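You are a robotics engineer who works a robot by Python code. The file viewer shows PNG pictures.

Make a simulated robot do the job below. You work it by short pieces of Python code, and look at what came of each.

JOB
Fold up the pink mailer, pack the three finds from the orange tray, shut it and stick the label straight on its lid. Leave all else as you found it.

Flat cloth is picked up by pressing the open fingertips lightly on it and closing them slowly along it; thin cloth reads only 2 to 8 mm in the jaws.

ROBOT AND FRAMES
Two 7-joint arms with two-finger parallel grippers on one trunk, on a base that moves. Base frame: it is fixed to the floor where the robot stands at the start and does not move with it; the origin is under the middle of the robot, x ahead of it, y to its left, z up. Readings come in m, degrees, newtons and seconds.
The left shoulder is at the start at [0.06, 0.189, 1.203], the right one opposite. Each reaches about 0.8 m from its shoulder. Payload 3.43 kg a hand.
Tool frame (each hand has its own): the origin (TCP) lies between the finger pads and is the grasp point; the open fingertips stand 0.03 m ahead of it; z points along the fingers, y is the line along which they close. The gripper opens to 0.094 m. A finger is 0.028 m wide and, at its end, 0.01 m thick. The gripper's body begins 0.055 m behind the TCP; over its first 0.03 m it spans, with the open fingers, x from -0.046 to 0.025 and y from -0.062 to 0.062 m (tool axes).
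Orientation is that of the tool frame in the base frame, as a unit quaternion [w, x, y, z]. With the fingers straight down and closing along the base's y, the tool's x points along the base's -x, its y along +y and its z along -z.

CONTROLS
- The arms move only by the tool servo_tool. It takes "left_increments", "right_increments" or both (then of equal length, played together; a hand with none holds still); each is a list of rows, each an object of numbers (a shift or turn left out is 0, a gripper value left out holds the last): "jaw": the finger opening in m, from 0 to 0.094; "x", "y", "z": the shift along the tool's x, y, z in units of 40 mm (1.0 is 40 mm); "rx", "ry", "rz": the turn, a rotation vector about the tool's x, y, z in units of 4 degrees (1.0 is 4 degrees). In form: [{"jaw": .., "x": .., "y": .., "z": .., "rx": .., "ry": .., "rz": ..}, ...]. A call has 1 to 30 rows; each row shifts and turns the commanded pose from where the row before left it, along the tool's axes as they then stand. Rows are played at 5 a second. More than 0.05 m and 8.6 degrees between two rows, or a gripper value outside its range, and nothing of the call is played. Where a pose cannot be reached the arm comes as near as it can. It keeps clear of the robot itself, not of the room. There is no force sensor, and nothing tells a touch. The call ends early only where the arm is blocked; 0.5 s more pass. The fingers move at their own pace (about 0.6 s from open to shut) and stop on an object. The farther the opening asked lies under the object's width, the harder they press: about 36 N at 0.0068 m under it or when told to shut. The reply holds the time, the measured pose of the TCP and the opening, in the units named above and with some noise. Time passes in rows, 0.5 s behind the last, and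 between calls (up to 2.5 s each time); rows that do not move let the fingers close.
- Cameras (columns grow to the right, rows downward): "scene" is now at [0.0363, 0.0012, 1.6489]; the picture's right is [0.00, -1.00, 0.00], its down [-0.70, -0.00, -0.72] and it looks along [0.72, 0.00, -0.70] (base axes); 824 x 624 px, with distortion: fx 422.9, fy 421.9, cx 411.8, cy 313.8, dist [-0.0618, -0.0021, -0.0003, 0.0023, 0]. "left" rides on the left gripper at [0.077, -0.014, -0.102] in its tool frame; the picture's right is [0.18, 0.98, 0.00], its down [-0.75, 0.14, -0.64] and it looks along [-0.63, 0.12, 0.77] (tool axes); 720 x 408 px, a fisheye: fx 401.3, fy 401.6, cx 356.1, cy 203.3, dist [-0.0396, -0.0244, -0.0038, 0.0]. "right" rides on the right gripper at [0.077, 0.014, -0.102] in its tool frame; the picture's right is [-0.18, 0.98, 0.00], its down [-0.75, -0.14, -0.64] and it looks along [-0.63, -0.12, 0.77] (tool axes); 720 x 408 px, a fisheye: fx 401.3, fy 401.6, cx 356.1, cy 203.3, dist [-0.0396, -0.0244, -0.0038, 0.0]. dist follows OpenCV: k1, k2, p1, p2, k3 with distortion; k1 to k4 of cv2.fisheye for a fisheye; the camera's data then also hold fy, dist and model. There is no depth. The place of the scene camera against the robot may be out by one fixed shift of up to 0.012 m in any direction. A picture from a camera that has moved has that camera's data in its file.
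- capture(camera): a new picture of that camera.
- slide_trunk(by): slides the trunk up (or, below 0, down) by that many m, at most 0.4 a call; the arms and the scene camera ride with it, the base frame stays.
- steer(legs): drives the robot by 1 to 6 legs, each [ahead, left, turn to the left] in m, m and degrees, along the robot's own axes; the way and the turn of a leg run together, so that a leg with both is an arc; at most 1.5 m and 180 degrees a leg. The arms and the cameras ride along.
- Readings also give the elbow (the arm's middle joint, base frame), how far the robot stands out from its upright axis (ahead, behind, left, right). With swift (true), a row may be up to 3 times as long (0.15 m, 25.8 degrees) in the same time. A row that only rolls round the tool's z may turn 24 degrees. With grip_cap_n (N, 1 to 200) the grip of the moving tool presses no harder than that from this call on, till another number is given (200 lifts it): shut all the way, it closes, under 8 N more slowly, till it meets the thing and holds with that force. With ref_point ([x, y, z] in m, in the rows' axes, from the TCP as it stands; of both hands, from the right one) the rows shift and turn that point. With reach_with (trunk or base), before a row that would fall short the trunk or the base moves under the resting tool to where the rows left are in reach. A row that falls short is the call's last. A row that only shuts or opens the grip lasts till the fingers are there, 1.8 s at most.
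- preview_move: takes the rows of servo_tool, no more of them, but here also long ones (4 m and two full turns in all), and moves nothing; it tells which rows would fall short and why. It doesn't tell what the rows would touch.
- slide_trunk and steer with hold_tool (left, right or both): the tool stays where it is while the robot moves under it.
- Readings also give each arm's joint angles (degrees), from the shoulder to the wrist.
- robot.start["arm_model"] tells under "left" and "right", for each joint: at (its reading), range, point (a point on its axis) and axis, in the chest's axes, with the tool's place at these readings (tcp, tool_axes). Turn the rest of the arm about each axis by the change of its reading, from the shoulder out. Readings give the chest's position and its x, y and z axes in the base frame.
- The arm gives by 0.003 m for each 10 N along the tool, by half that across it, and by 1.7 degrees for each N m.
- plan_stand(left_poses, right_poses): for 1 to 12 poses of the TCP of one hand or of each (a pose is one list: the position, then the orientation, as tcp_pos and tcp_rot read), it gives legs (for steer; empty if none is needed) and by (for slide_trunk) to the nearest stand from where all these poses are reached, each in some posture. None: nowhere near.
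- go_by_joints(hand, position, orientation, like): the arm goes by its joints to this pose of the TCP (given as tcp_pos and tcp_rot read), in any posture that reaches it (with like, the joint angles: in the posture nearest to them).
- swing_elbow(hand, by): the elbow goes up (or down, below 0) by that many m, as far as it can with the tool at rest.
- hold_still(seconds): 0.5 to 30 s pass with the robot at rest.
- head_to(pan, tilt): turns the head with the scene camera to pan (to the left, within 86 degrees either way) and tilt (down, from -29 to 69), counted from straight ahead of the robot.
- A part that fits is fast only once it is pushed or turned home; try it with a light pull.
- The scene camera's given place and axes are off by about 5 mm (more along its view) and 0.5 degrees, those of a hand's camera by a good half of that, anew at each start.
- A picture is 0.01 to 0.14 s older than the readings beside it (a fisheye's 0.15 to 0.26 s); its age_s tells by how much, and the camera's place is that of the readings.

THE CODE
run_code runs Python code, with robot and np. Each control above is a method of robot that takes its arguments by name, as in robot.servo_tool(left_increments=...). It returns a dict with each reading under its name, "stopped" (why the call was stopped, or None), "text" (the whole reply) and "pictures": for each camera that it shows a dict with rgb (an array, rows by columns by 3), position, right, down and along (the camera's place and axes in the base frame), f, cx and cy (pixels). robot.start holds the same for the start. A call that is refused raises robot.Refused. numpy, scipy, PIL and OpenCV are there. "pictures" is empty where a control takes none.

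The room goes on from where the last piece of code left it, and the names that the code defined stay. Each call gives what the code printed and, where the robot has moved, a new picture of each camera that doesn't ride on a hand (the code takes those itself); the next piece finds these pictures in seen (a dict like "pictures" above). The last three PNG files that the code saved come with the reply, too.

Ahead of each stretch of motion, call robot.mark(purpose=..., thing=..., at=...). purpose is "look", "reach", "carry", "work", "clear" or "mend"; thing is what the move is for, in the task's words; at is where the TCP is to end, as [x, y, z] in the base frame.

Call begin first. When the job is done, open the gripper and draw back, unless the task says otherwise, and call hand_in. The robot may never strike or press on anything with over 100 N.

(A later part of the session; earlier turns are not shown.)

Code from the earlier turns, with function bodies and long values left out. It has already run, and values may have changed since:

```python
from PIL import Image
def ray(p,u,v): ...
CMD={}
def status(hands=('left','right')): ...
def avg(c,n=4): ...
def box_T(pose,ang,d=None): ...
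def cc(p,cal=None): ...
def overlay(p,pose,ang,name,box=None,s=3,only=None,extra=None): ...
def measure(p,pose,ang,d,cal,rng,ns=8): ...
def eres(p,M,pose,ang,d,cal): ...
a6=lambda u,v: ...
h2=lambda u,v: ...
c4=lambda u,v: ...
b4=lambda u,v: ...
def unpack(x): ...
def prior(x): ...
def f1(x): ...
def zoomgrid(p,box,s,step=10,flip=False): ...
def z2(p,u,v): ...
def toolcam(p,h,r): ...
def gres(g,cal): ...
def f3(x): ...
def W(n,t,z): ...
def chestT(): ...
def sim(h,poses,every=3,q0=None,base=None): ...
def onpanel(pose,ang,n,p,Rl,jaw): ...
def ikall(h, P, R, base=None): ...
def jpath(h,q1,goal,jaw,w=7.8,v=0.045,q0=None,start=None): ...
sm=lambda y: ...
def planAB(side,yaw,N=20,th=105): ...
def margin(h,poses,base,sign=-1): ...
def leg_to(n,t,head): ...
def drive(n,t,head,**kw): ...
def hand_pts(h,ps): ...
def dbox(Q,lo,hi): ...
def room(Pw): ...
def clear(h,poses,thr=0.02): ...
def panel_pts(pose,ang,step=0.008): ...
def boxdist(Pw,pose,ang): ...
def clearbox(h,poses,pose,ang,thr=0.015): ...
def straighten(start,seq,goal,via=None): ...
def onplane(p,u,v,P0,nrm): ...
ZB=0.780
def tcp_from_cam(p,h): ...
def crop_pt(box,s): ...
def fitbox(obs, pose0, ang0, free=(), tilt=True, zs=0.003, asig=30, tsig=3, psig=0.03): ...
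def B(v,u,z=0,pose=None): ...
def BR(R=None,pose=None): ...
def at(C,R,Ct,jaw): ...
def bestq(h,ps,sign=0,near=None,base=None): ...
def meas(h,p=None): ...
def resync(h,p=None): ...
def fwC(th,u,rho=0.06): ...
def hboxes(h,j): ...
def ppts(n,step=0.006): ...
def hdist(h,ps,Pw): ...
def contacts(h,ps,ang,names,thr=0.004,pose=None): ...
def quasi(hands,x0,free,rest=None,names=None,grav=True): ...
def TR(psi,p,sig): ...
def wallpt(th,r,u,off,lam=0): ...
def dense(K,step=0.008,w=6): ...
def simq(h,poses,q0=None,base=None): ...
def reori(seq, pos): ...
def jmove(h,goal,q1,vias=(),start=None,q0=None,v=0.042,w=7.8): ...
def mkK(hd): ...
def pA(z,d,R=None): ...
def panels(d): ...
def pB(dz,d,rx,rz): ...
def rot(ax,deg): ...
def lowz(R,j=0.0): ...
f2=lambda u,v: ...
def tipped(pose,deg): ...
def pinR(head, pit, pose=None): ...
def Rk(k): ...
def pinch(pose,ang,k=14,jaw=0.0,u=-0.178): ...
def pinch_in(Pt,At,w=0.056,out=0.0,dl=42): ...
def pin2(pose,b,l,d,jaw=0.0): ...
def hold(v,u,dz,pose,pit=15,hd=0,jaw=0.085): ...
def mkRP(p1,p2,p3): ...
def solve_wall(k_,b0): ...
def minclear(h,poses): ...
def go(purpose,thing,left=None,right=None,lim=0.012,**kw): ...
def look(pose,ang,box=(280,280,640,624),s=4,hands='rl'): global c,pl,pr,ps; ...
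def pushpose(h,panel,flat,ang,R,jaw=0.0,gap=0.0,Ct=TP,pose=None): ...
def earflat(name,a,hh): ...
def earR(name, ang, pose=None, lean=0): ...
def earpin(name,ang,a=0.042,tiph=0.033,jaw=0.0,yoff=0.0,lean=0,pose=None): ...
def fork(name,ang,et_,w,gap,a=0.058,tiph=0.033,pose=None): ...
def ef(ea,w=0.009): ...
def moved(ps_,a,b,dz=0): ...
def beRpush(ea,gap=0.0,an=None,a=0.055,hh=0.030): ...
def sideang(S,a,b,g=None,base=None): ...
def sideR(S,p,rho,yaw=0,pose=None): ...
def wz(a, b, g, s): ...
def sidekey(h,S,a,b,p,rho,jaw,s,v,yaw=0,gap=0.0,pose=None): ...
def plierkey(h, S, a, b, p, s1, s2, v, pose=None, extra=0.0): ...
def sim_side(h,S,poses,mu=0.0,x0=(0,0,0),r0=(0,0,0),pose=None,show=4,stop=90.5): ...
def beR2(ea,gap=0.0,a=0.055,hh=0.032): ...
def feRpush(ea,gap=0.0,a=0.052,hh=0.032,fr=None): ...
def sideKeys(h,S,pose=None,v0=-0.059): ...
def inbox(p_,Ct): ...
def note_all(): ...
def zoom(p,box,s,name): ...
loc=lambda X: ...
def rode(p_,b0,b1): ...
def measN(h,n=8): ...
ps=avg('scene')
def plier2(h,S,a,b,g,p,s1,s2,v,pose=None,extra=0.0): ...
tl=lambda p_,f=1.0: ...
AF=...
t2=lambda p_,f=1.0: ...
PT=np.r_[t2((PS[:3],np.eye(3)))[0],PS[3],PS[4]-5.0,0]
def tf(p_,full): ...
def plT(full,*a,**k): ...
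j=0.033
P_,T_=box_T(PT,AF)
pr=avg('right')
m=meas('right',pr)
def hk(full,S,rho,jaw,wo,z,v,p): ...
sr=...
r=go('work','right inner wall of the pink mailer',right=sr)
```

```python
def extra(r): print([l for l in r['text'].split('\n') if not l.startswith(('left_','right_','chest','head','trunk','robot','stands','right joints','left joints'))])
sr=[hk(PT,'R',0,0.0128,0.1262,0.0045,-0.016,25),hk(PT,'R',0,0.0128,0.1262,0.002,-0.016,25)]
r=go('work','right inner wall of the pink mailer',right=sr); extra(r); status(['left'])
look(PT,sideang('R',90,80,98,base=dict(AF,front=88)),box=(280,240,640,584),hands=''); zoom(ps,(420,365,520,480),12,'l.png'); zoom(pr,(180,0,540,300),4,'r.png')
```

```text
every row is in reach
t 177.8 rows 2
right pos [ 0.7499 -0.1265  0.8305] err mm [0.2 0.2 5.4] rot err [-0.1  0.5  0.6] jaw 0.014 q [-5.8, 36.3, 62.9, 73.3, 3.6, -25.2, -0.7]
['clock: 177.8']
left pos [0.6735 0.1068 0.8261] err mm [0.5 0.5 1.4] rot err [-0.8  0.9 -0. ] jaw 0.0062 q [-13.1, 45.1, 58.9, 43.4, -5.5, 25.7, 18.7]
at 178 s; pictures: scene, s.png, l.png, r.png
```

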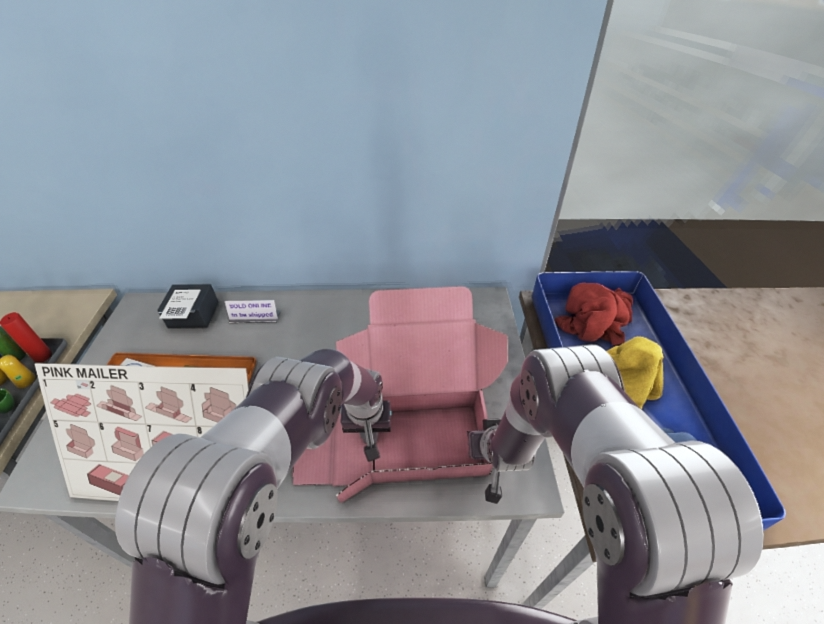

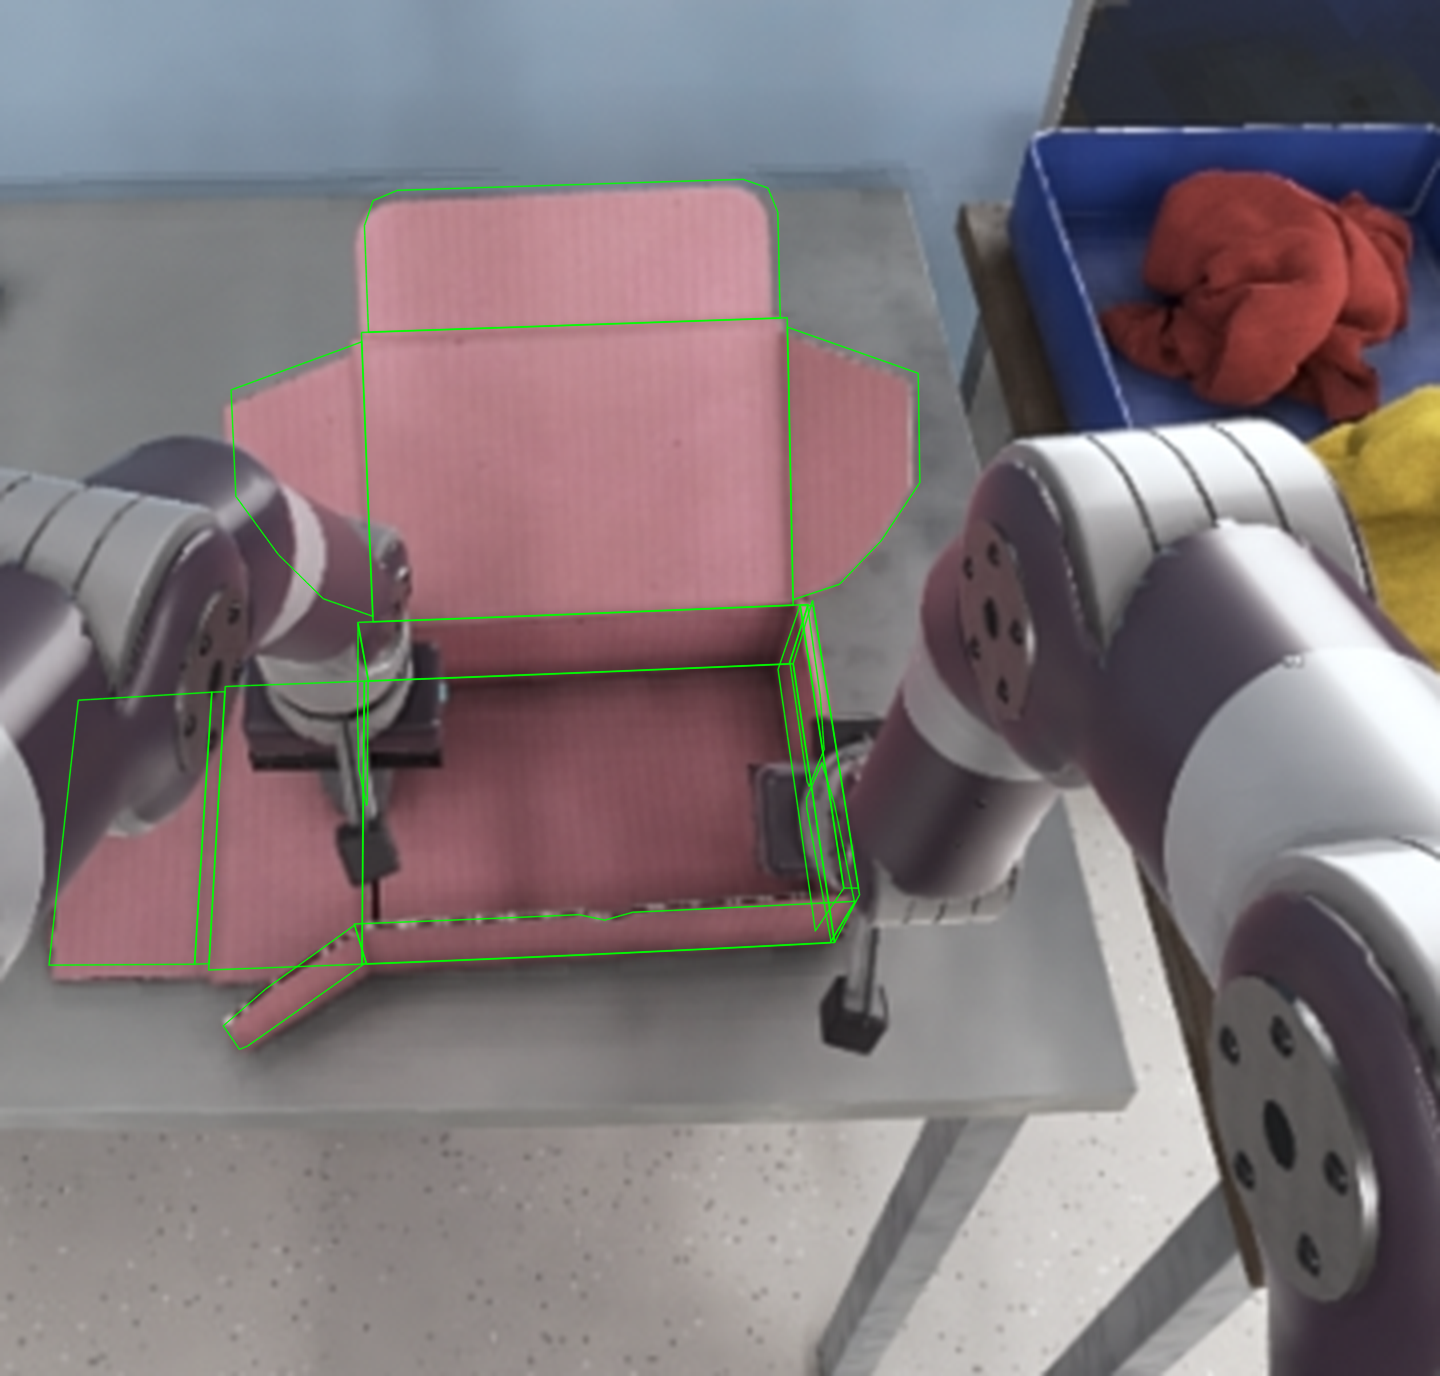

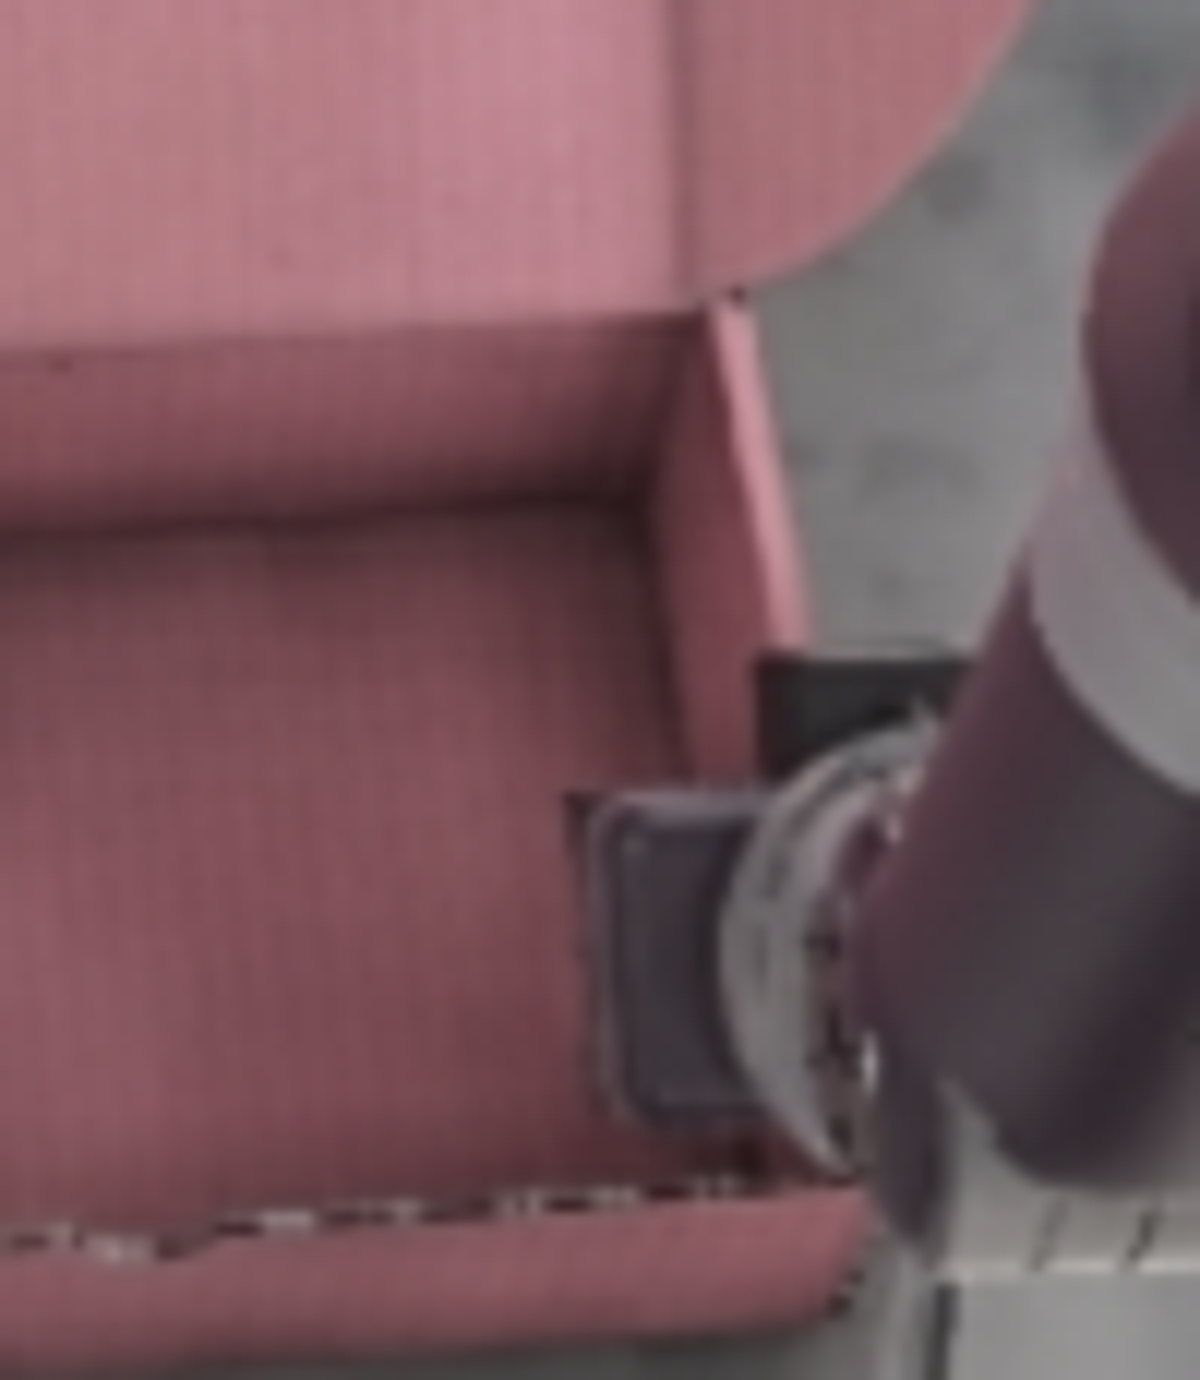

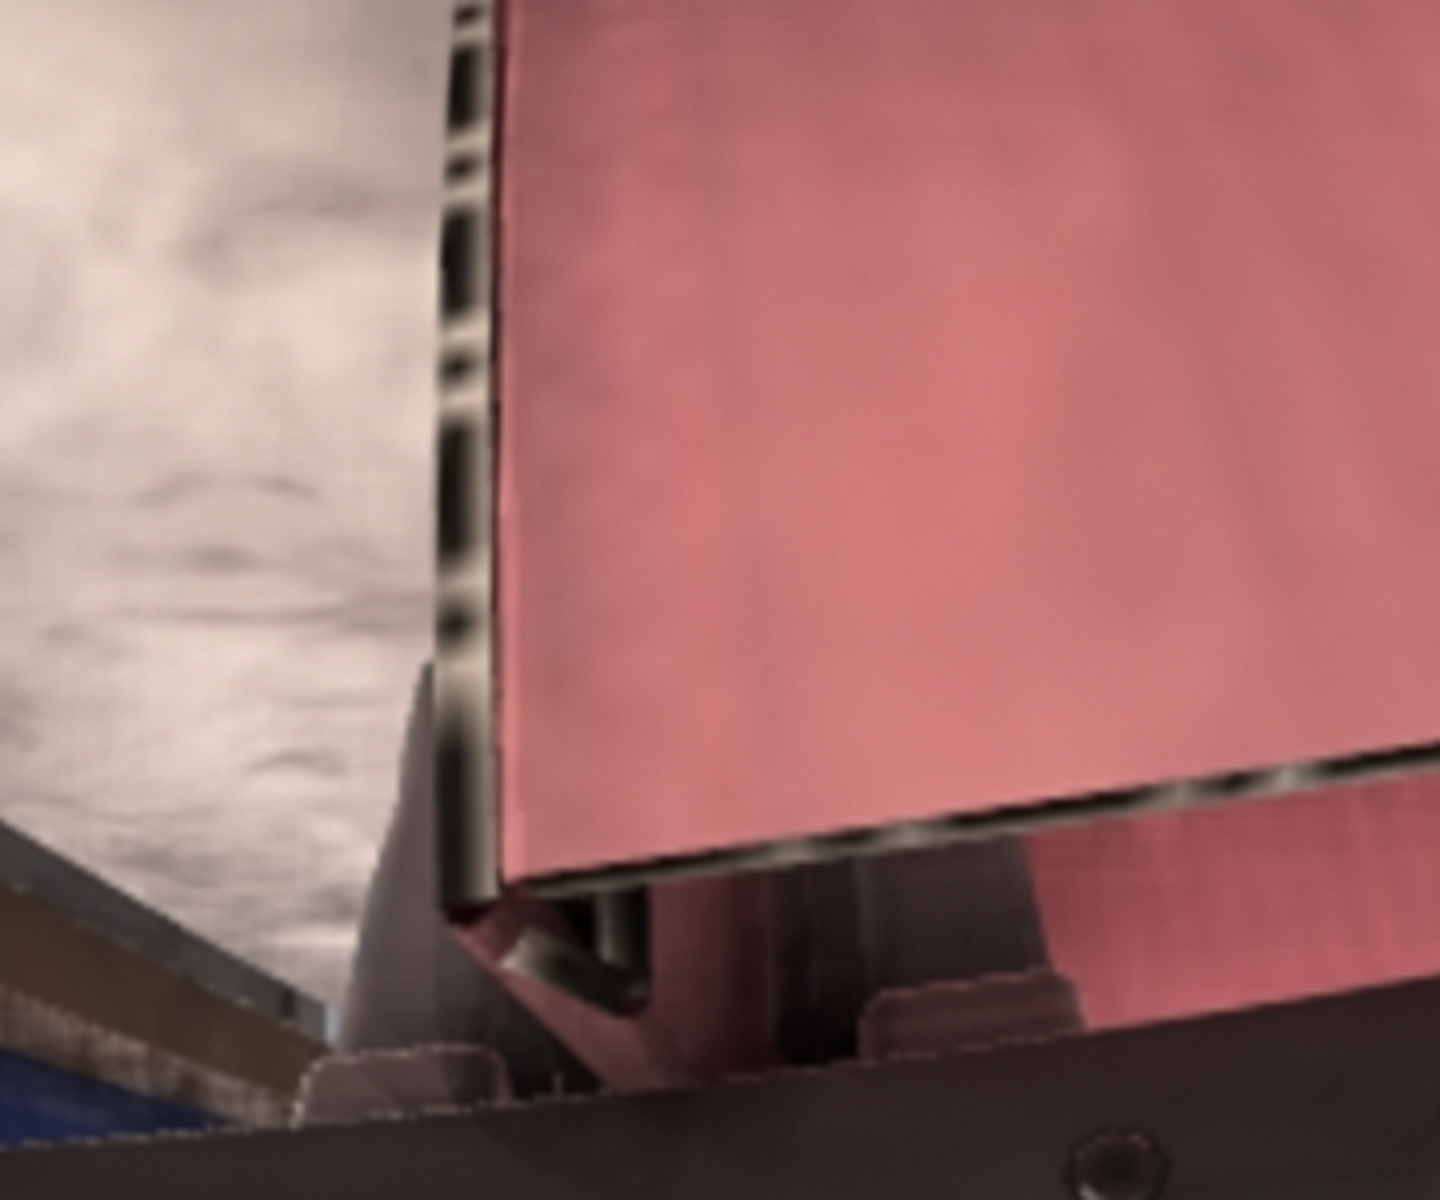

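```python
sr=[hk(PT,'R',0,0.0128,0.1262,0.007,-0.016,25),hk(PT,'R',0,0.0085,0.1262-0.0021+0.0006,0.007,-0.016,25)]
r=go('work','right inner wall of the pink mailer',right=sr); extra(r); status(['left'])
look(PT,sideang('R',90,80,98,base=dict(AF,front=88)),box=(280,240,640,584),hands=''); zoom(ps,(420,365,520,480),12,'l.png'); zoom(pr,(180,0,540,300),4,'r.png')
```

```text
every row is in reach
t 178.5 rows 2
right pos [ 0.7496 -0.1269  0.8309] err mm [0.3 0.7 0.9] rot err [-0.1  0.1  0.6] jaw 0.0128 q [-5.9, 35.8, 63.4, 73.7, 4.0, -26.2, -0.9]
['clock: 178.5']
left pos [0.673  0.107  0.8256] err mm [0.  0.7 0.9] rot err [-0.7  0.1 -0.1] jaw 0.0062 q [-13.0, 44.4, 59.5, 43.7, -5.6, 24.7, 18.6]
at 179 s; pictures: scene, s.png, l.png, r.png
```

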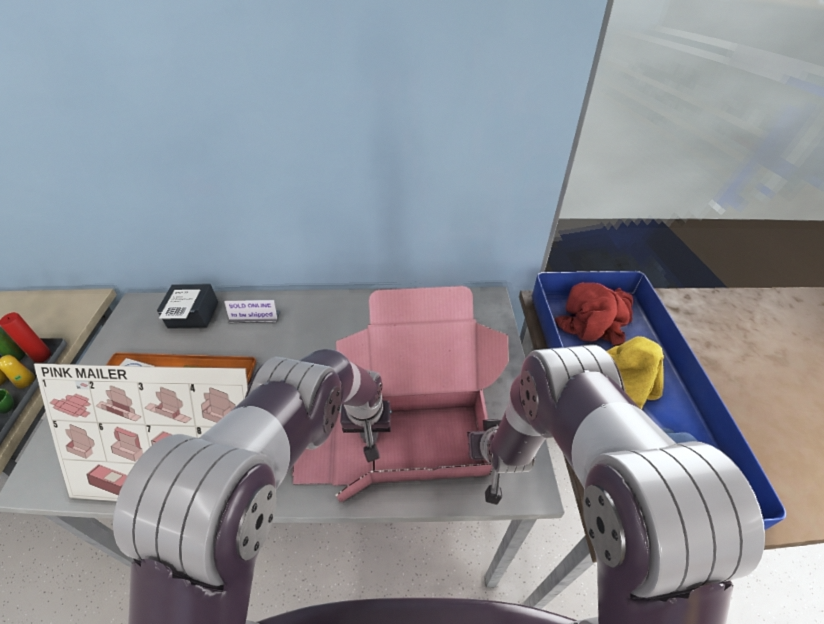

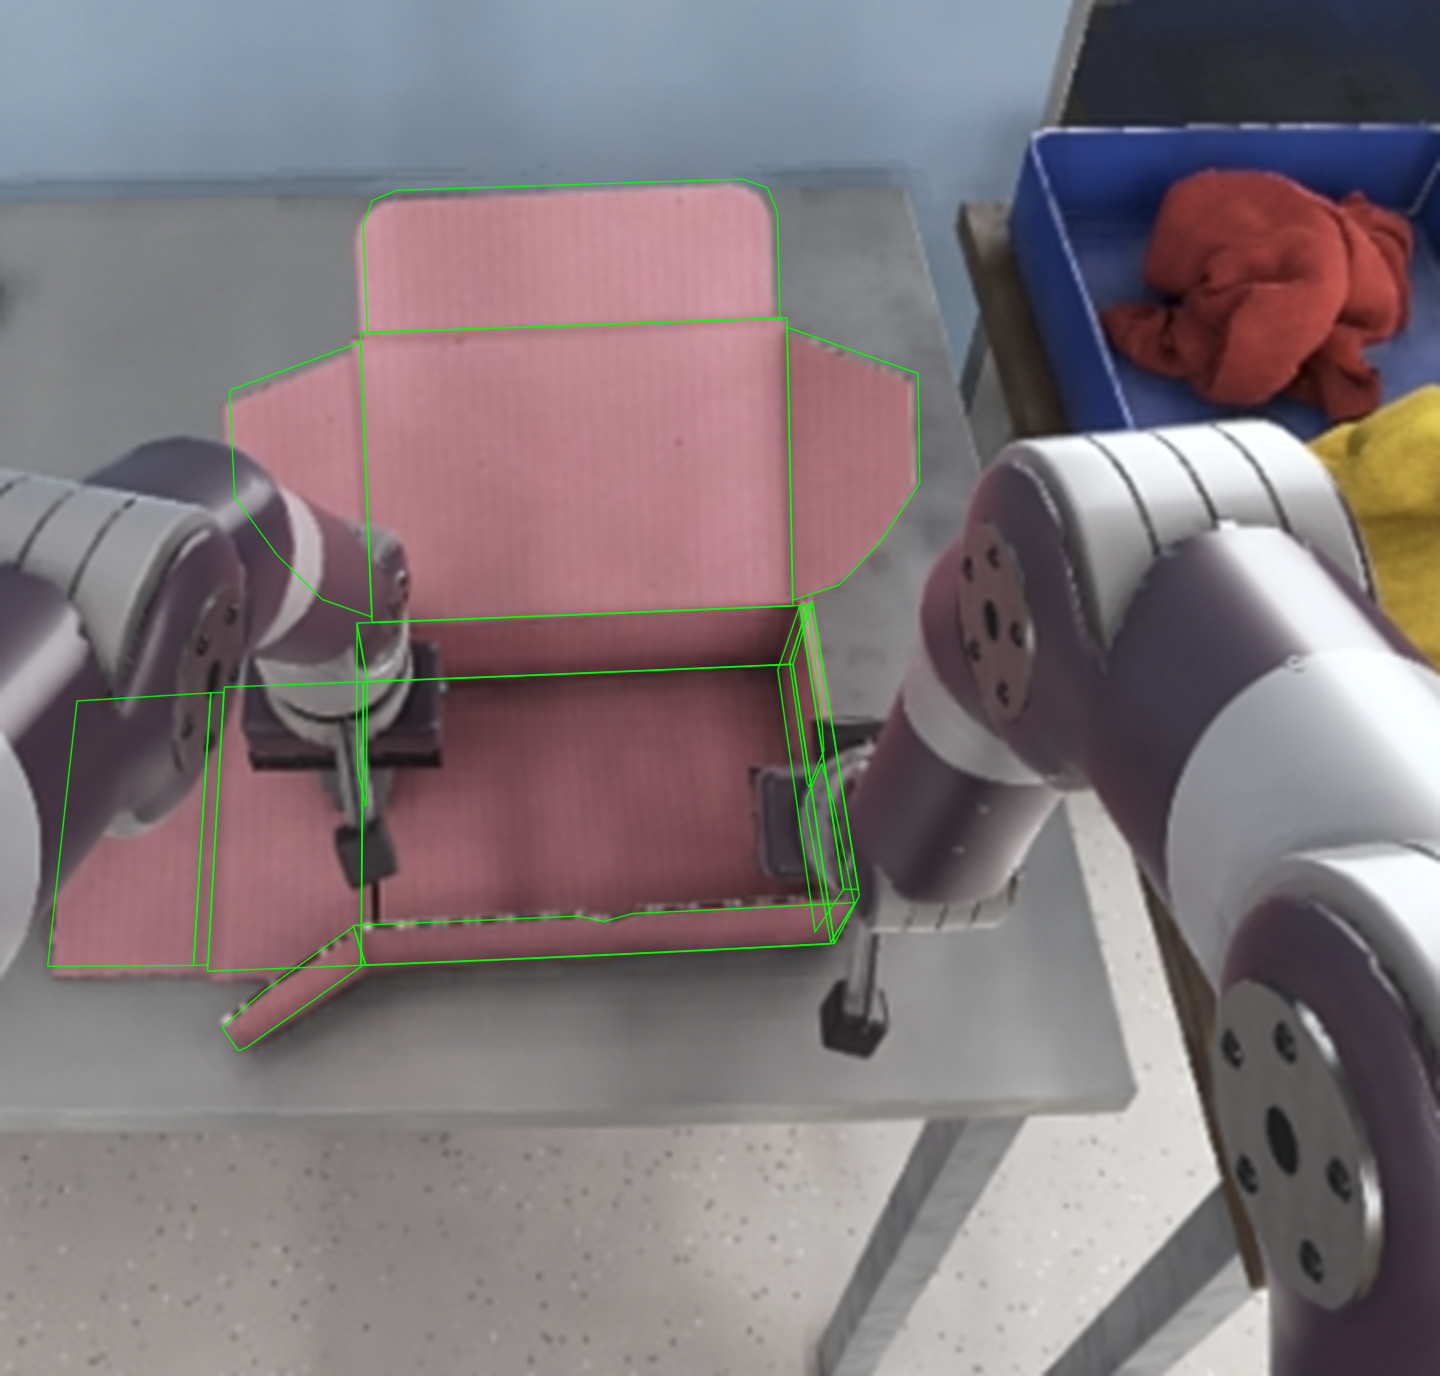

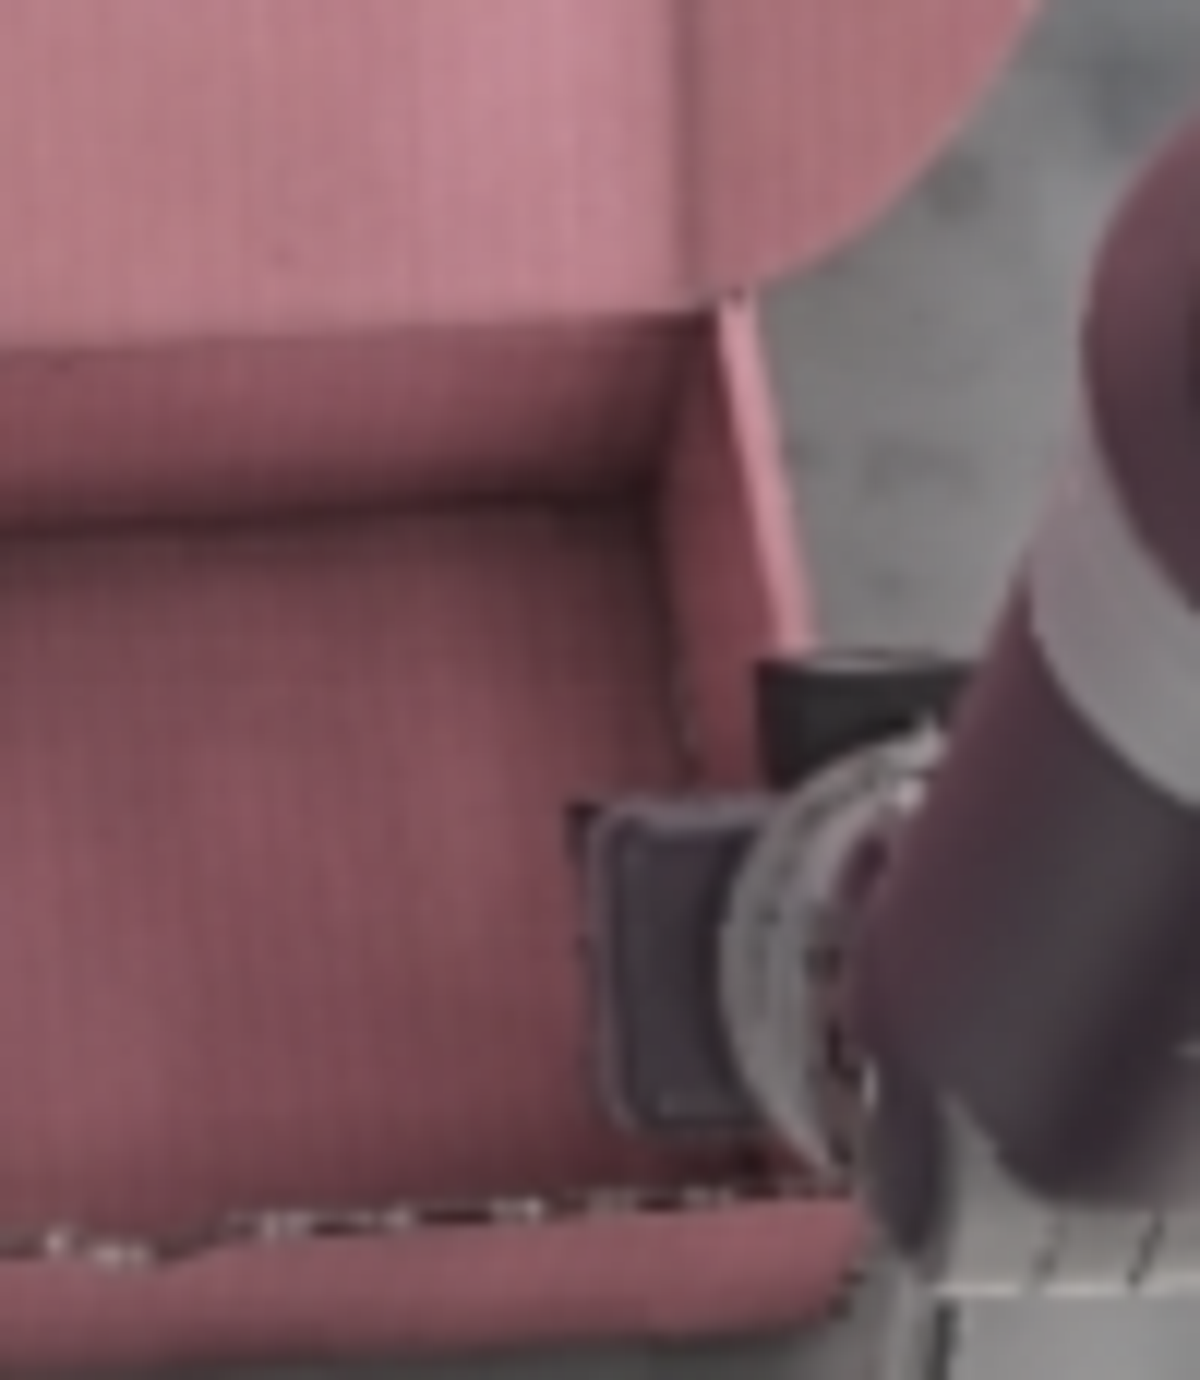

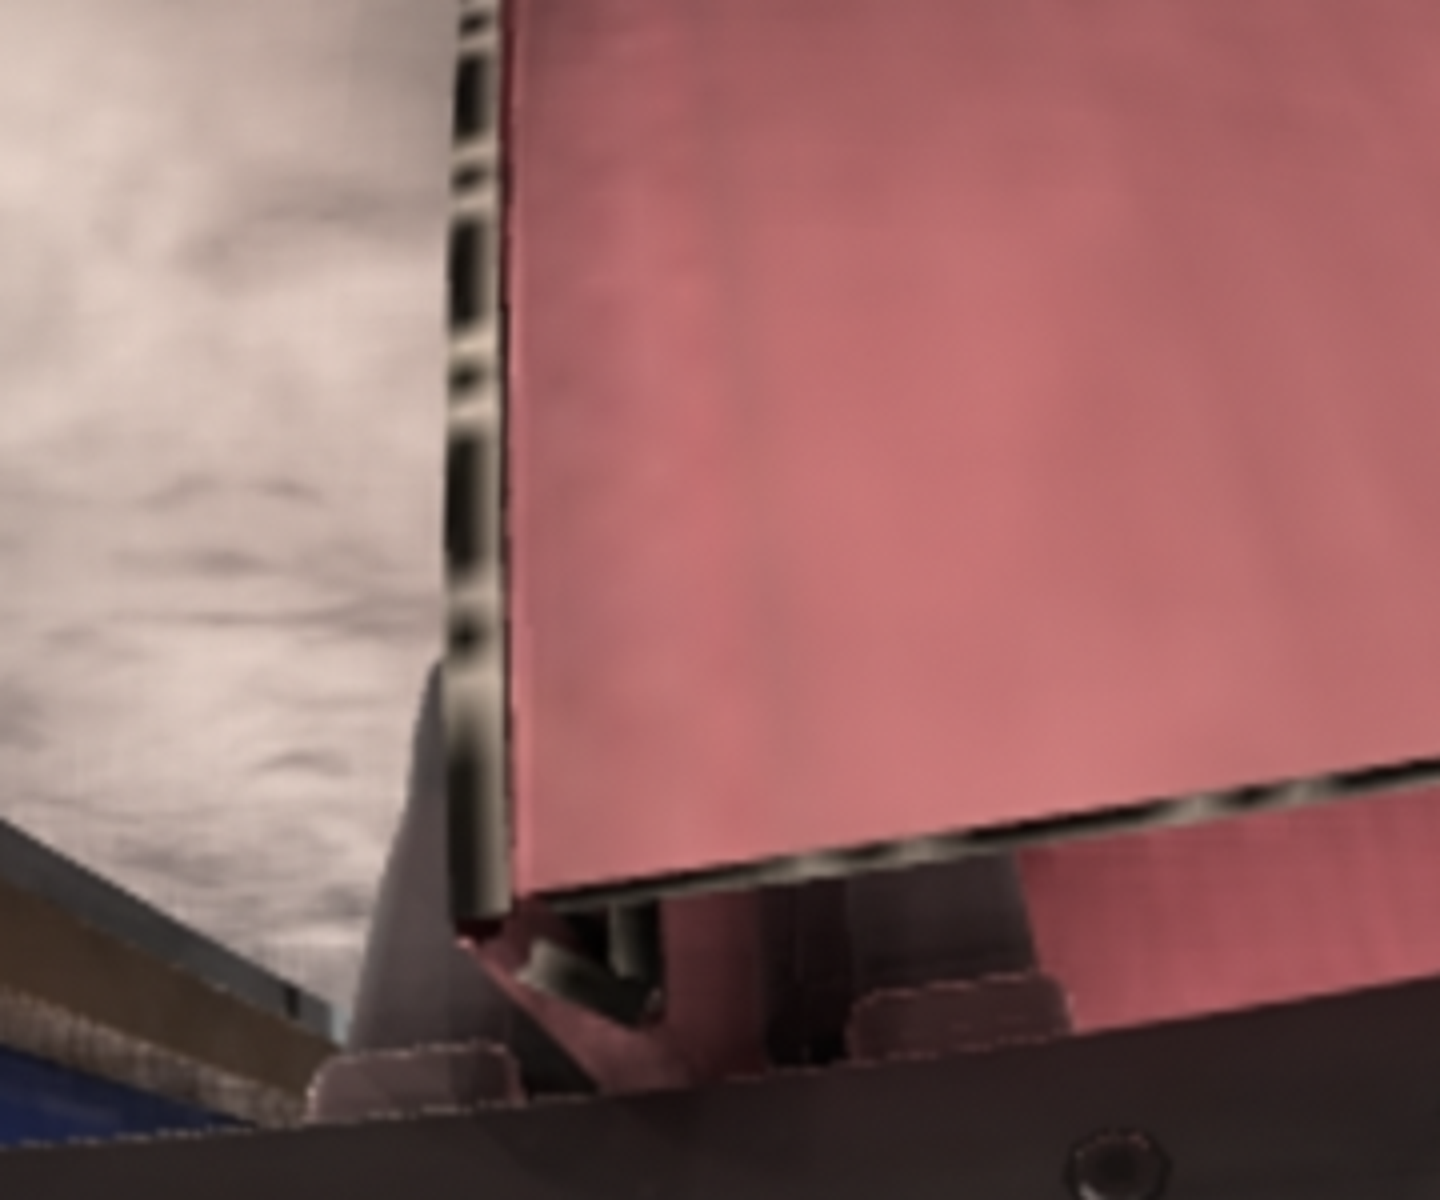

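```python
overlay(pr,PT,sideang('R',90,58,122,base=dict(AF,front=88)),'r.png',None,2)
zoom(ps,(440,385,510,480),14,'s.png')
```

```text
at 179 s; pictures: r.png, s.png
```

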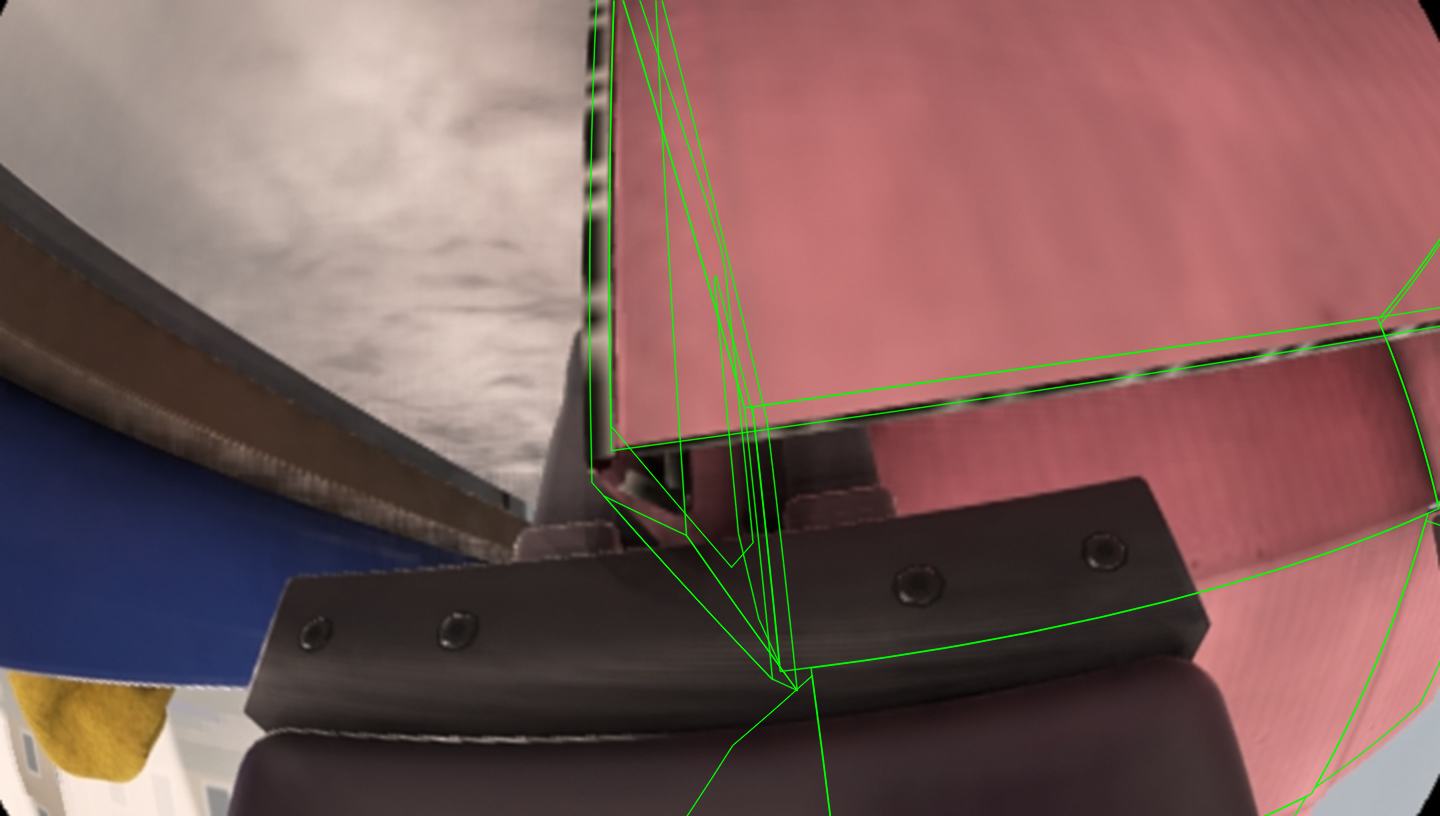

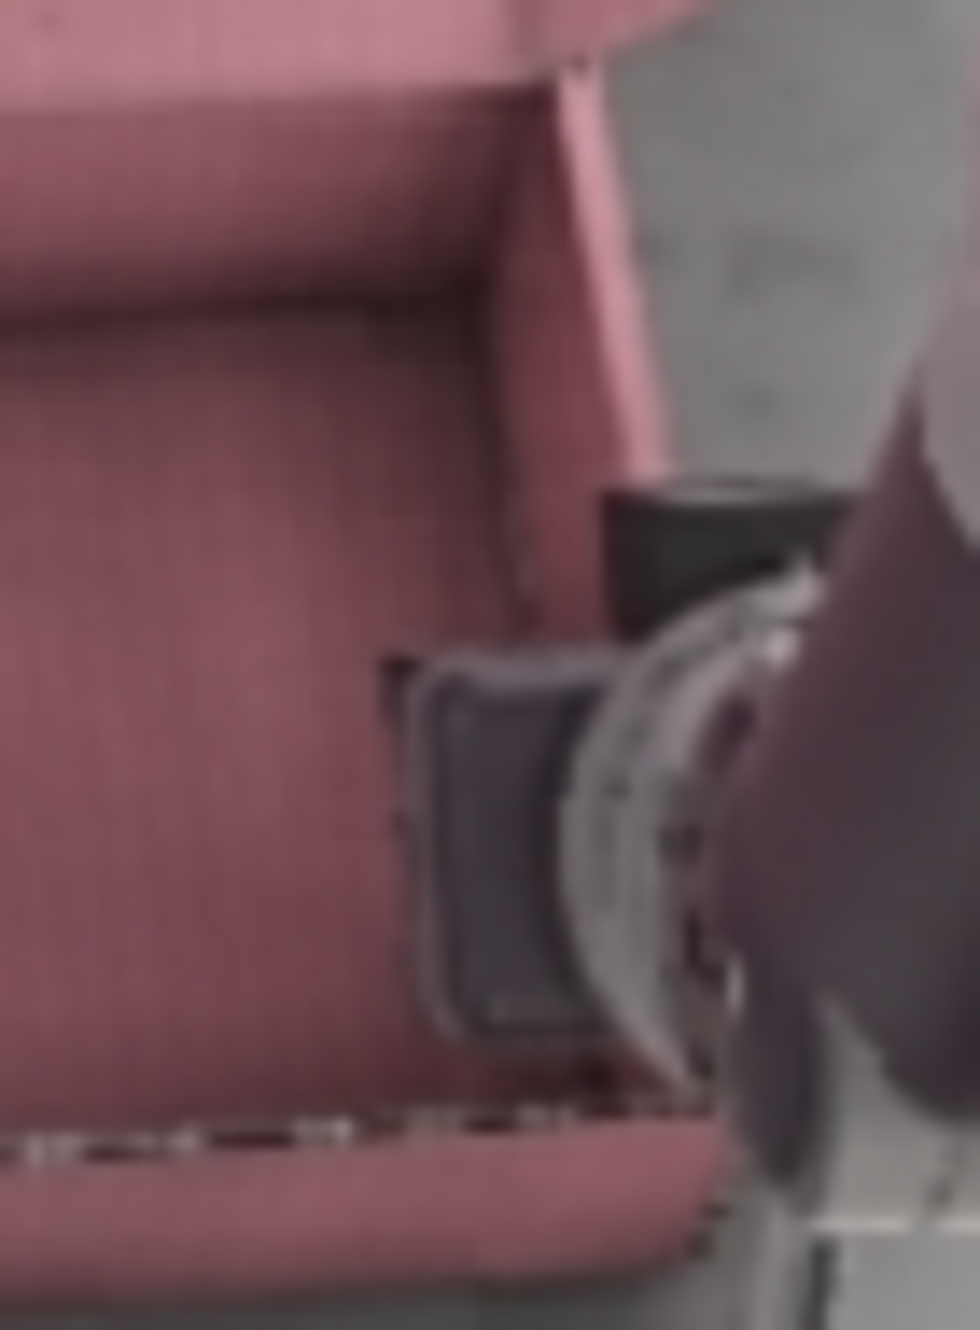

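```python
pl=avg('left',8)
im=pl['rgb'].astype(float)
Image.fromarray(np.clip((im-90)*2.2,0,255).astype(np.uint8)).crop((310,0,430,90)).resize((1200,900),Image.BICUBIC).save('l.png')
Image.fromarray(np.clip((im-60)*1.8,0,255).astype(np.uint8)).crop((480,0,720,280)).resize((1200,1400),Image.BICUBIC).save('r.png')
```

```text
at 179 s; pictures: l.png, r.png
```

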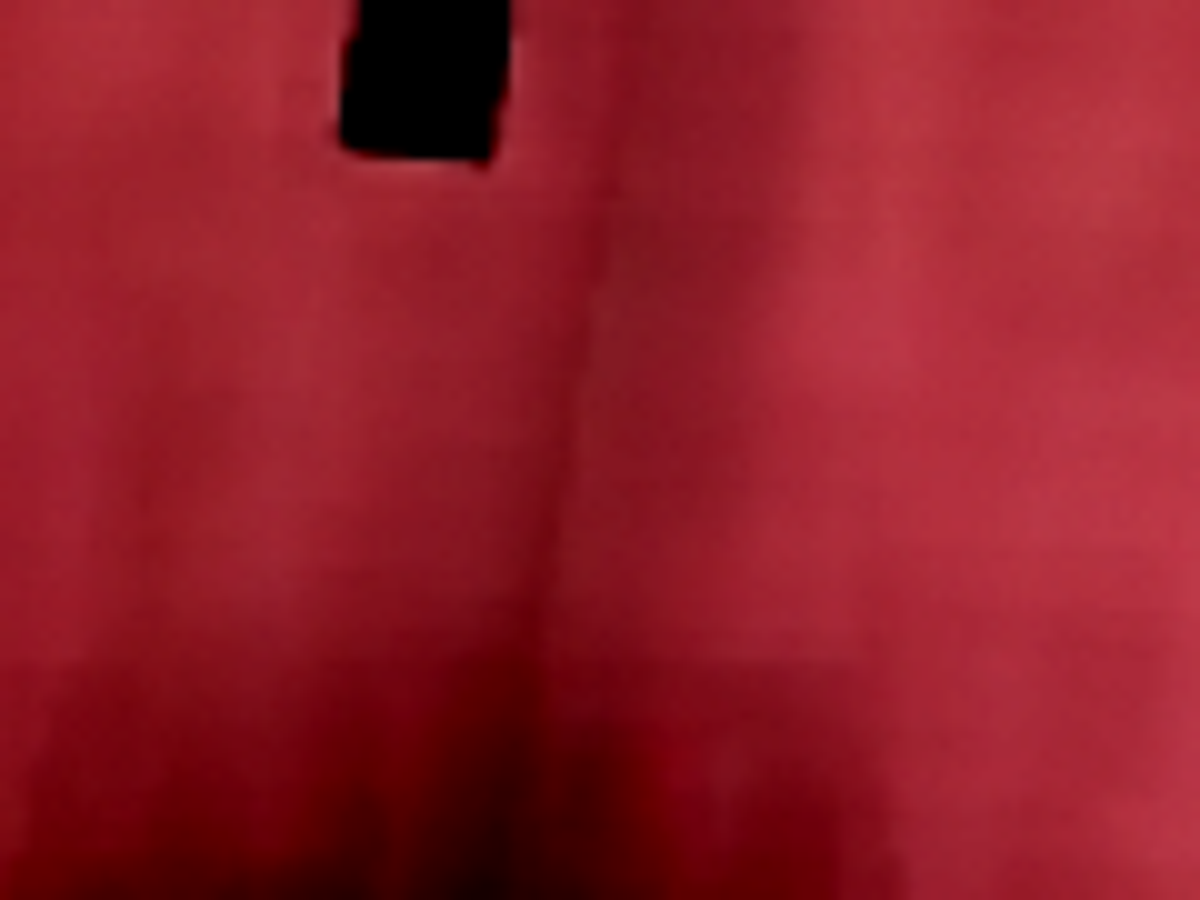

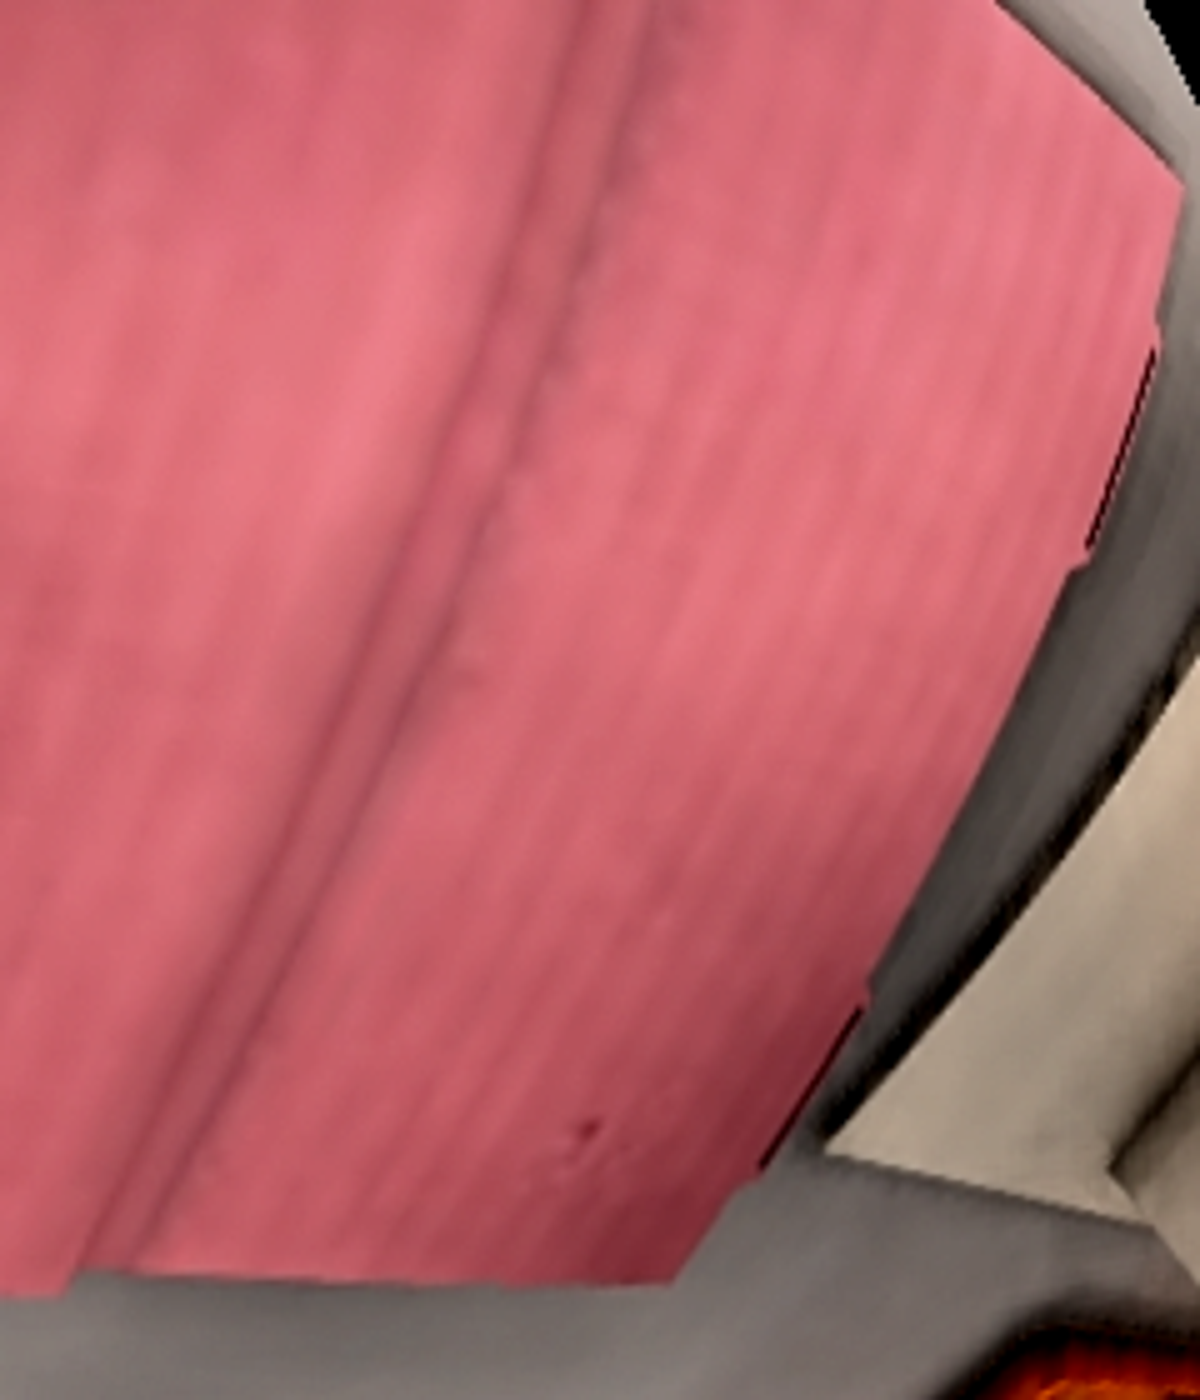

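```python
q=cc(pl); P_,T_=box_T(PT,AF); Rb=T_['floor'][0]; O=T_['floor'][1]
def onfloor(q,uv,zoff=0.0012):
    o,d=ray(q,*uv); n_=Rb[:,2]; t_=((O+n_*zoff-o)@n_)/(d@n_); return loc(o+d*t_)
a_=crop_pt((310,0,430,90),10); b_=crop_pt((480,0,720,280),5)
for nme,uv in [('slot in',a_(348,120)),('slot out',a_(492,130)),('crease',a_(603,140)),('crease2',a_(560,440)),('c1',b_(420,520)),('c2',b_(497,520)),('c1b',b_(150,1130)),('c2b',b_(215,1130)),('edge',b_(1066,578)),('tab',b_(1095,560)),('tab2',b_(1160,335)),('edge2',b_(1155,318)),('corner f',b_(1182,188)),('corner b',b_(672,1283)),('tab3',b_(762,1178)),('tab4',b_(873,1000)),('outL b',b_(62,1295))]:
    print(nme,onfloor(q,uv))
```

```text
slot in [-0.0265  0.1145  0.0012]
slot out [-0.0268  0.119   0.0012]
crease [-0.0271  0.1225  0.0012]
crease2 [-0.0166  0.1228  0.0012]
c1 [-0.0107  0.2009  0.0012]
c2 [-0.0127  0.208   0.0012]
c1b [0.0528 0.202  0.0012]
c2b [0.052  0.2088 0.0012]
edge [-0.0294  0.2835  0.0012]
tab [-0.0329  0.2875  0.0012]
tab2 [-0.0596  0.2854  0.0012]
edge2 [-0.0608  0.2834  0.0012]
corner f [-0.0764  0.2827  0.0012]
corner b [0.0674 0.284  0.0012]
tab3 [0.0502 0.287  0.0012]
tab4 [0.024  0.2868 0.0012]
outL b [0.0753 0.2021 0.0012]
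at 179 s; pictures: none, as the robot has not moved
```

```python
wo=0.1262-0.0005+0.0003
sr=[hk(PT,'R',0,0.0118,wo,z_,-0.016,25) for z_ in (0.005,0.002,-0.001)]
r=go('work','right inner wall of the pink mailer',right=sr); extra(r); status(['left'])
look(PT,sideang('R',90,80,98,base=dict(AF,front=88)),box=(280,240,640,584),hands=''); zoom(ps,(420,365,520,480),12,'l.png'); zoom(pr,(180,0,540,300),4,'r.png')
```

```text
every row is in reach
t 179.5 rows 3
right pos [ 0.7501 -0.1272  0.8292] err mm [-0.1 -0.4  7.1] rot err [-0.1  0.8  0.5] jaw 0.0137 q [-5.6, 36.8, 62.7, 72.8, 2.9, -24.8, -0.1]
['clock: 179.5']
left pos [0.6715 0.1065 0.8266] err mm [-1.5  0.2  1.9] rot err [-0.8  1.   0.1] jaw 0.0062 q [-13.0, 45.4, 58.7, 43.2, -5.4, 26.0, 18.6]
at 180 s; pictures: scene, s.png, l.png, r.png
```

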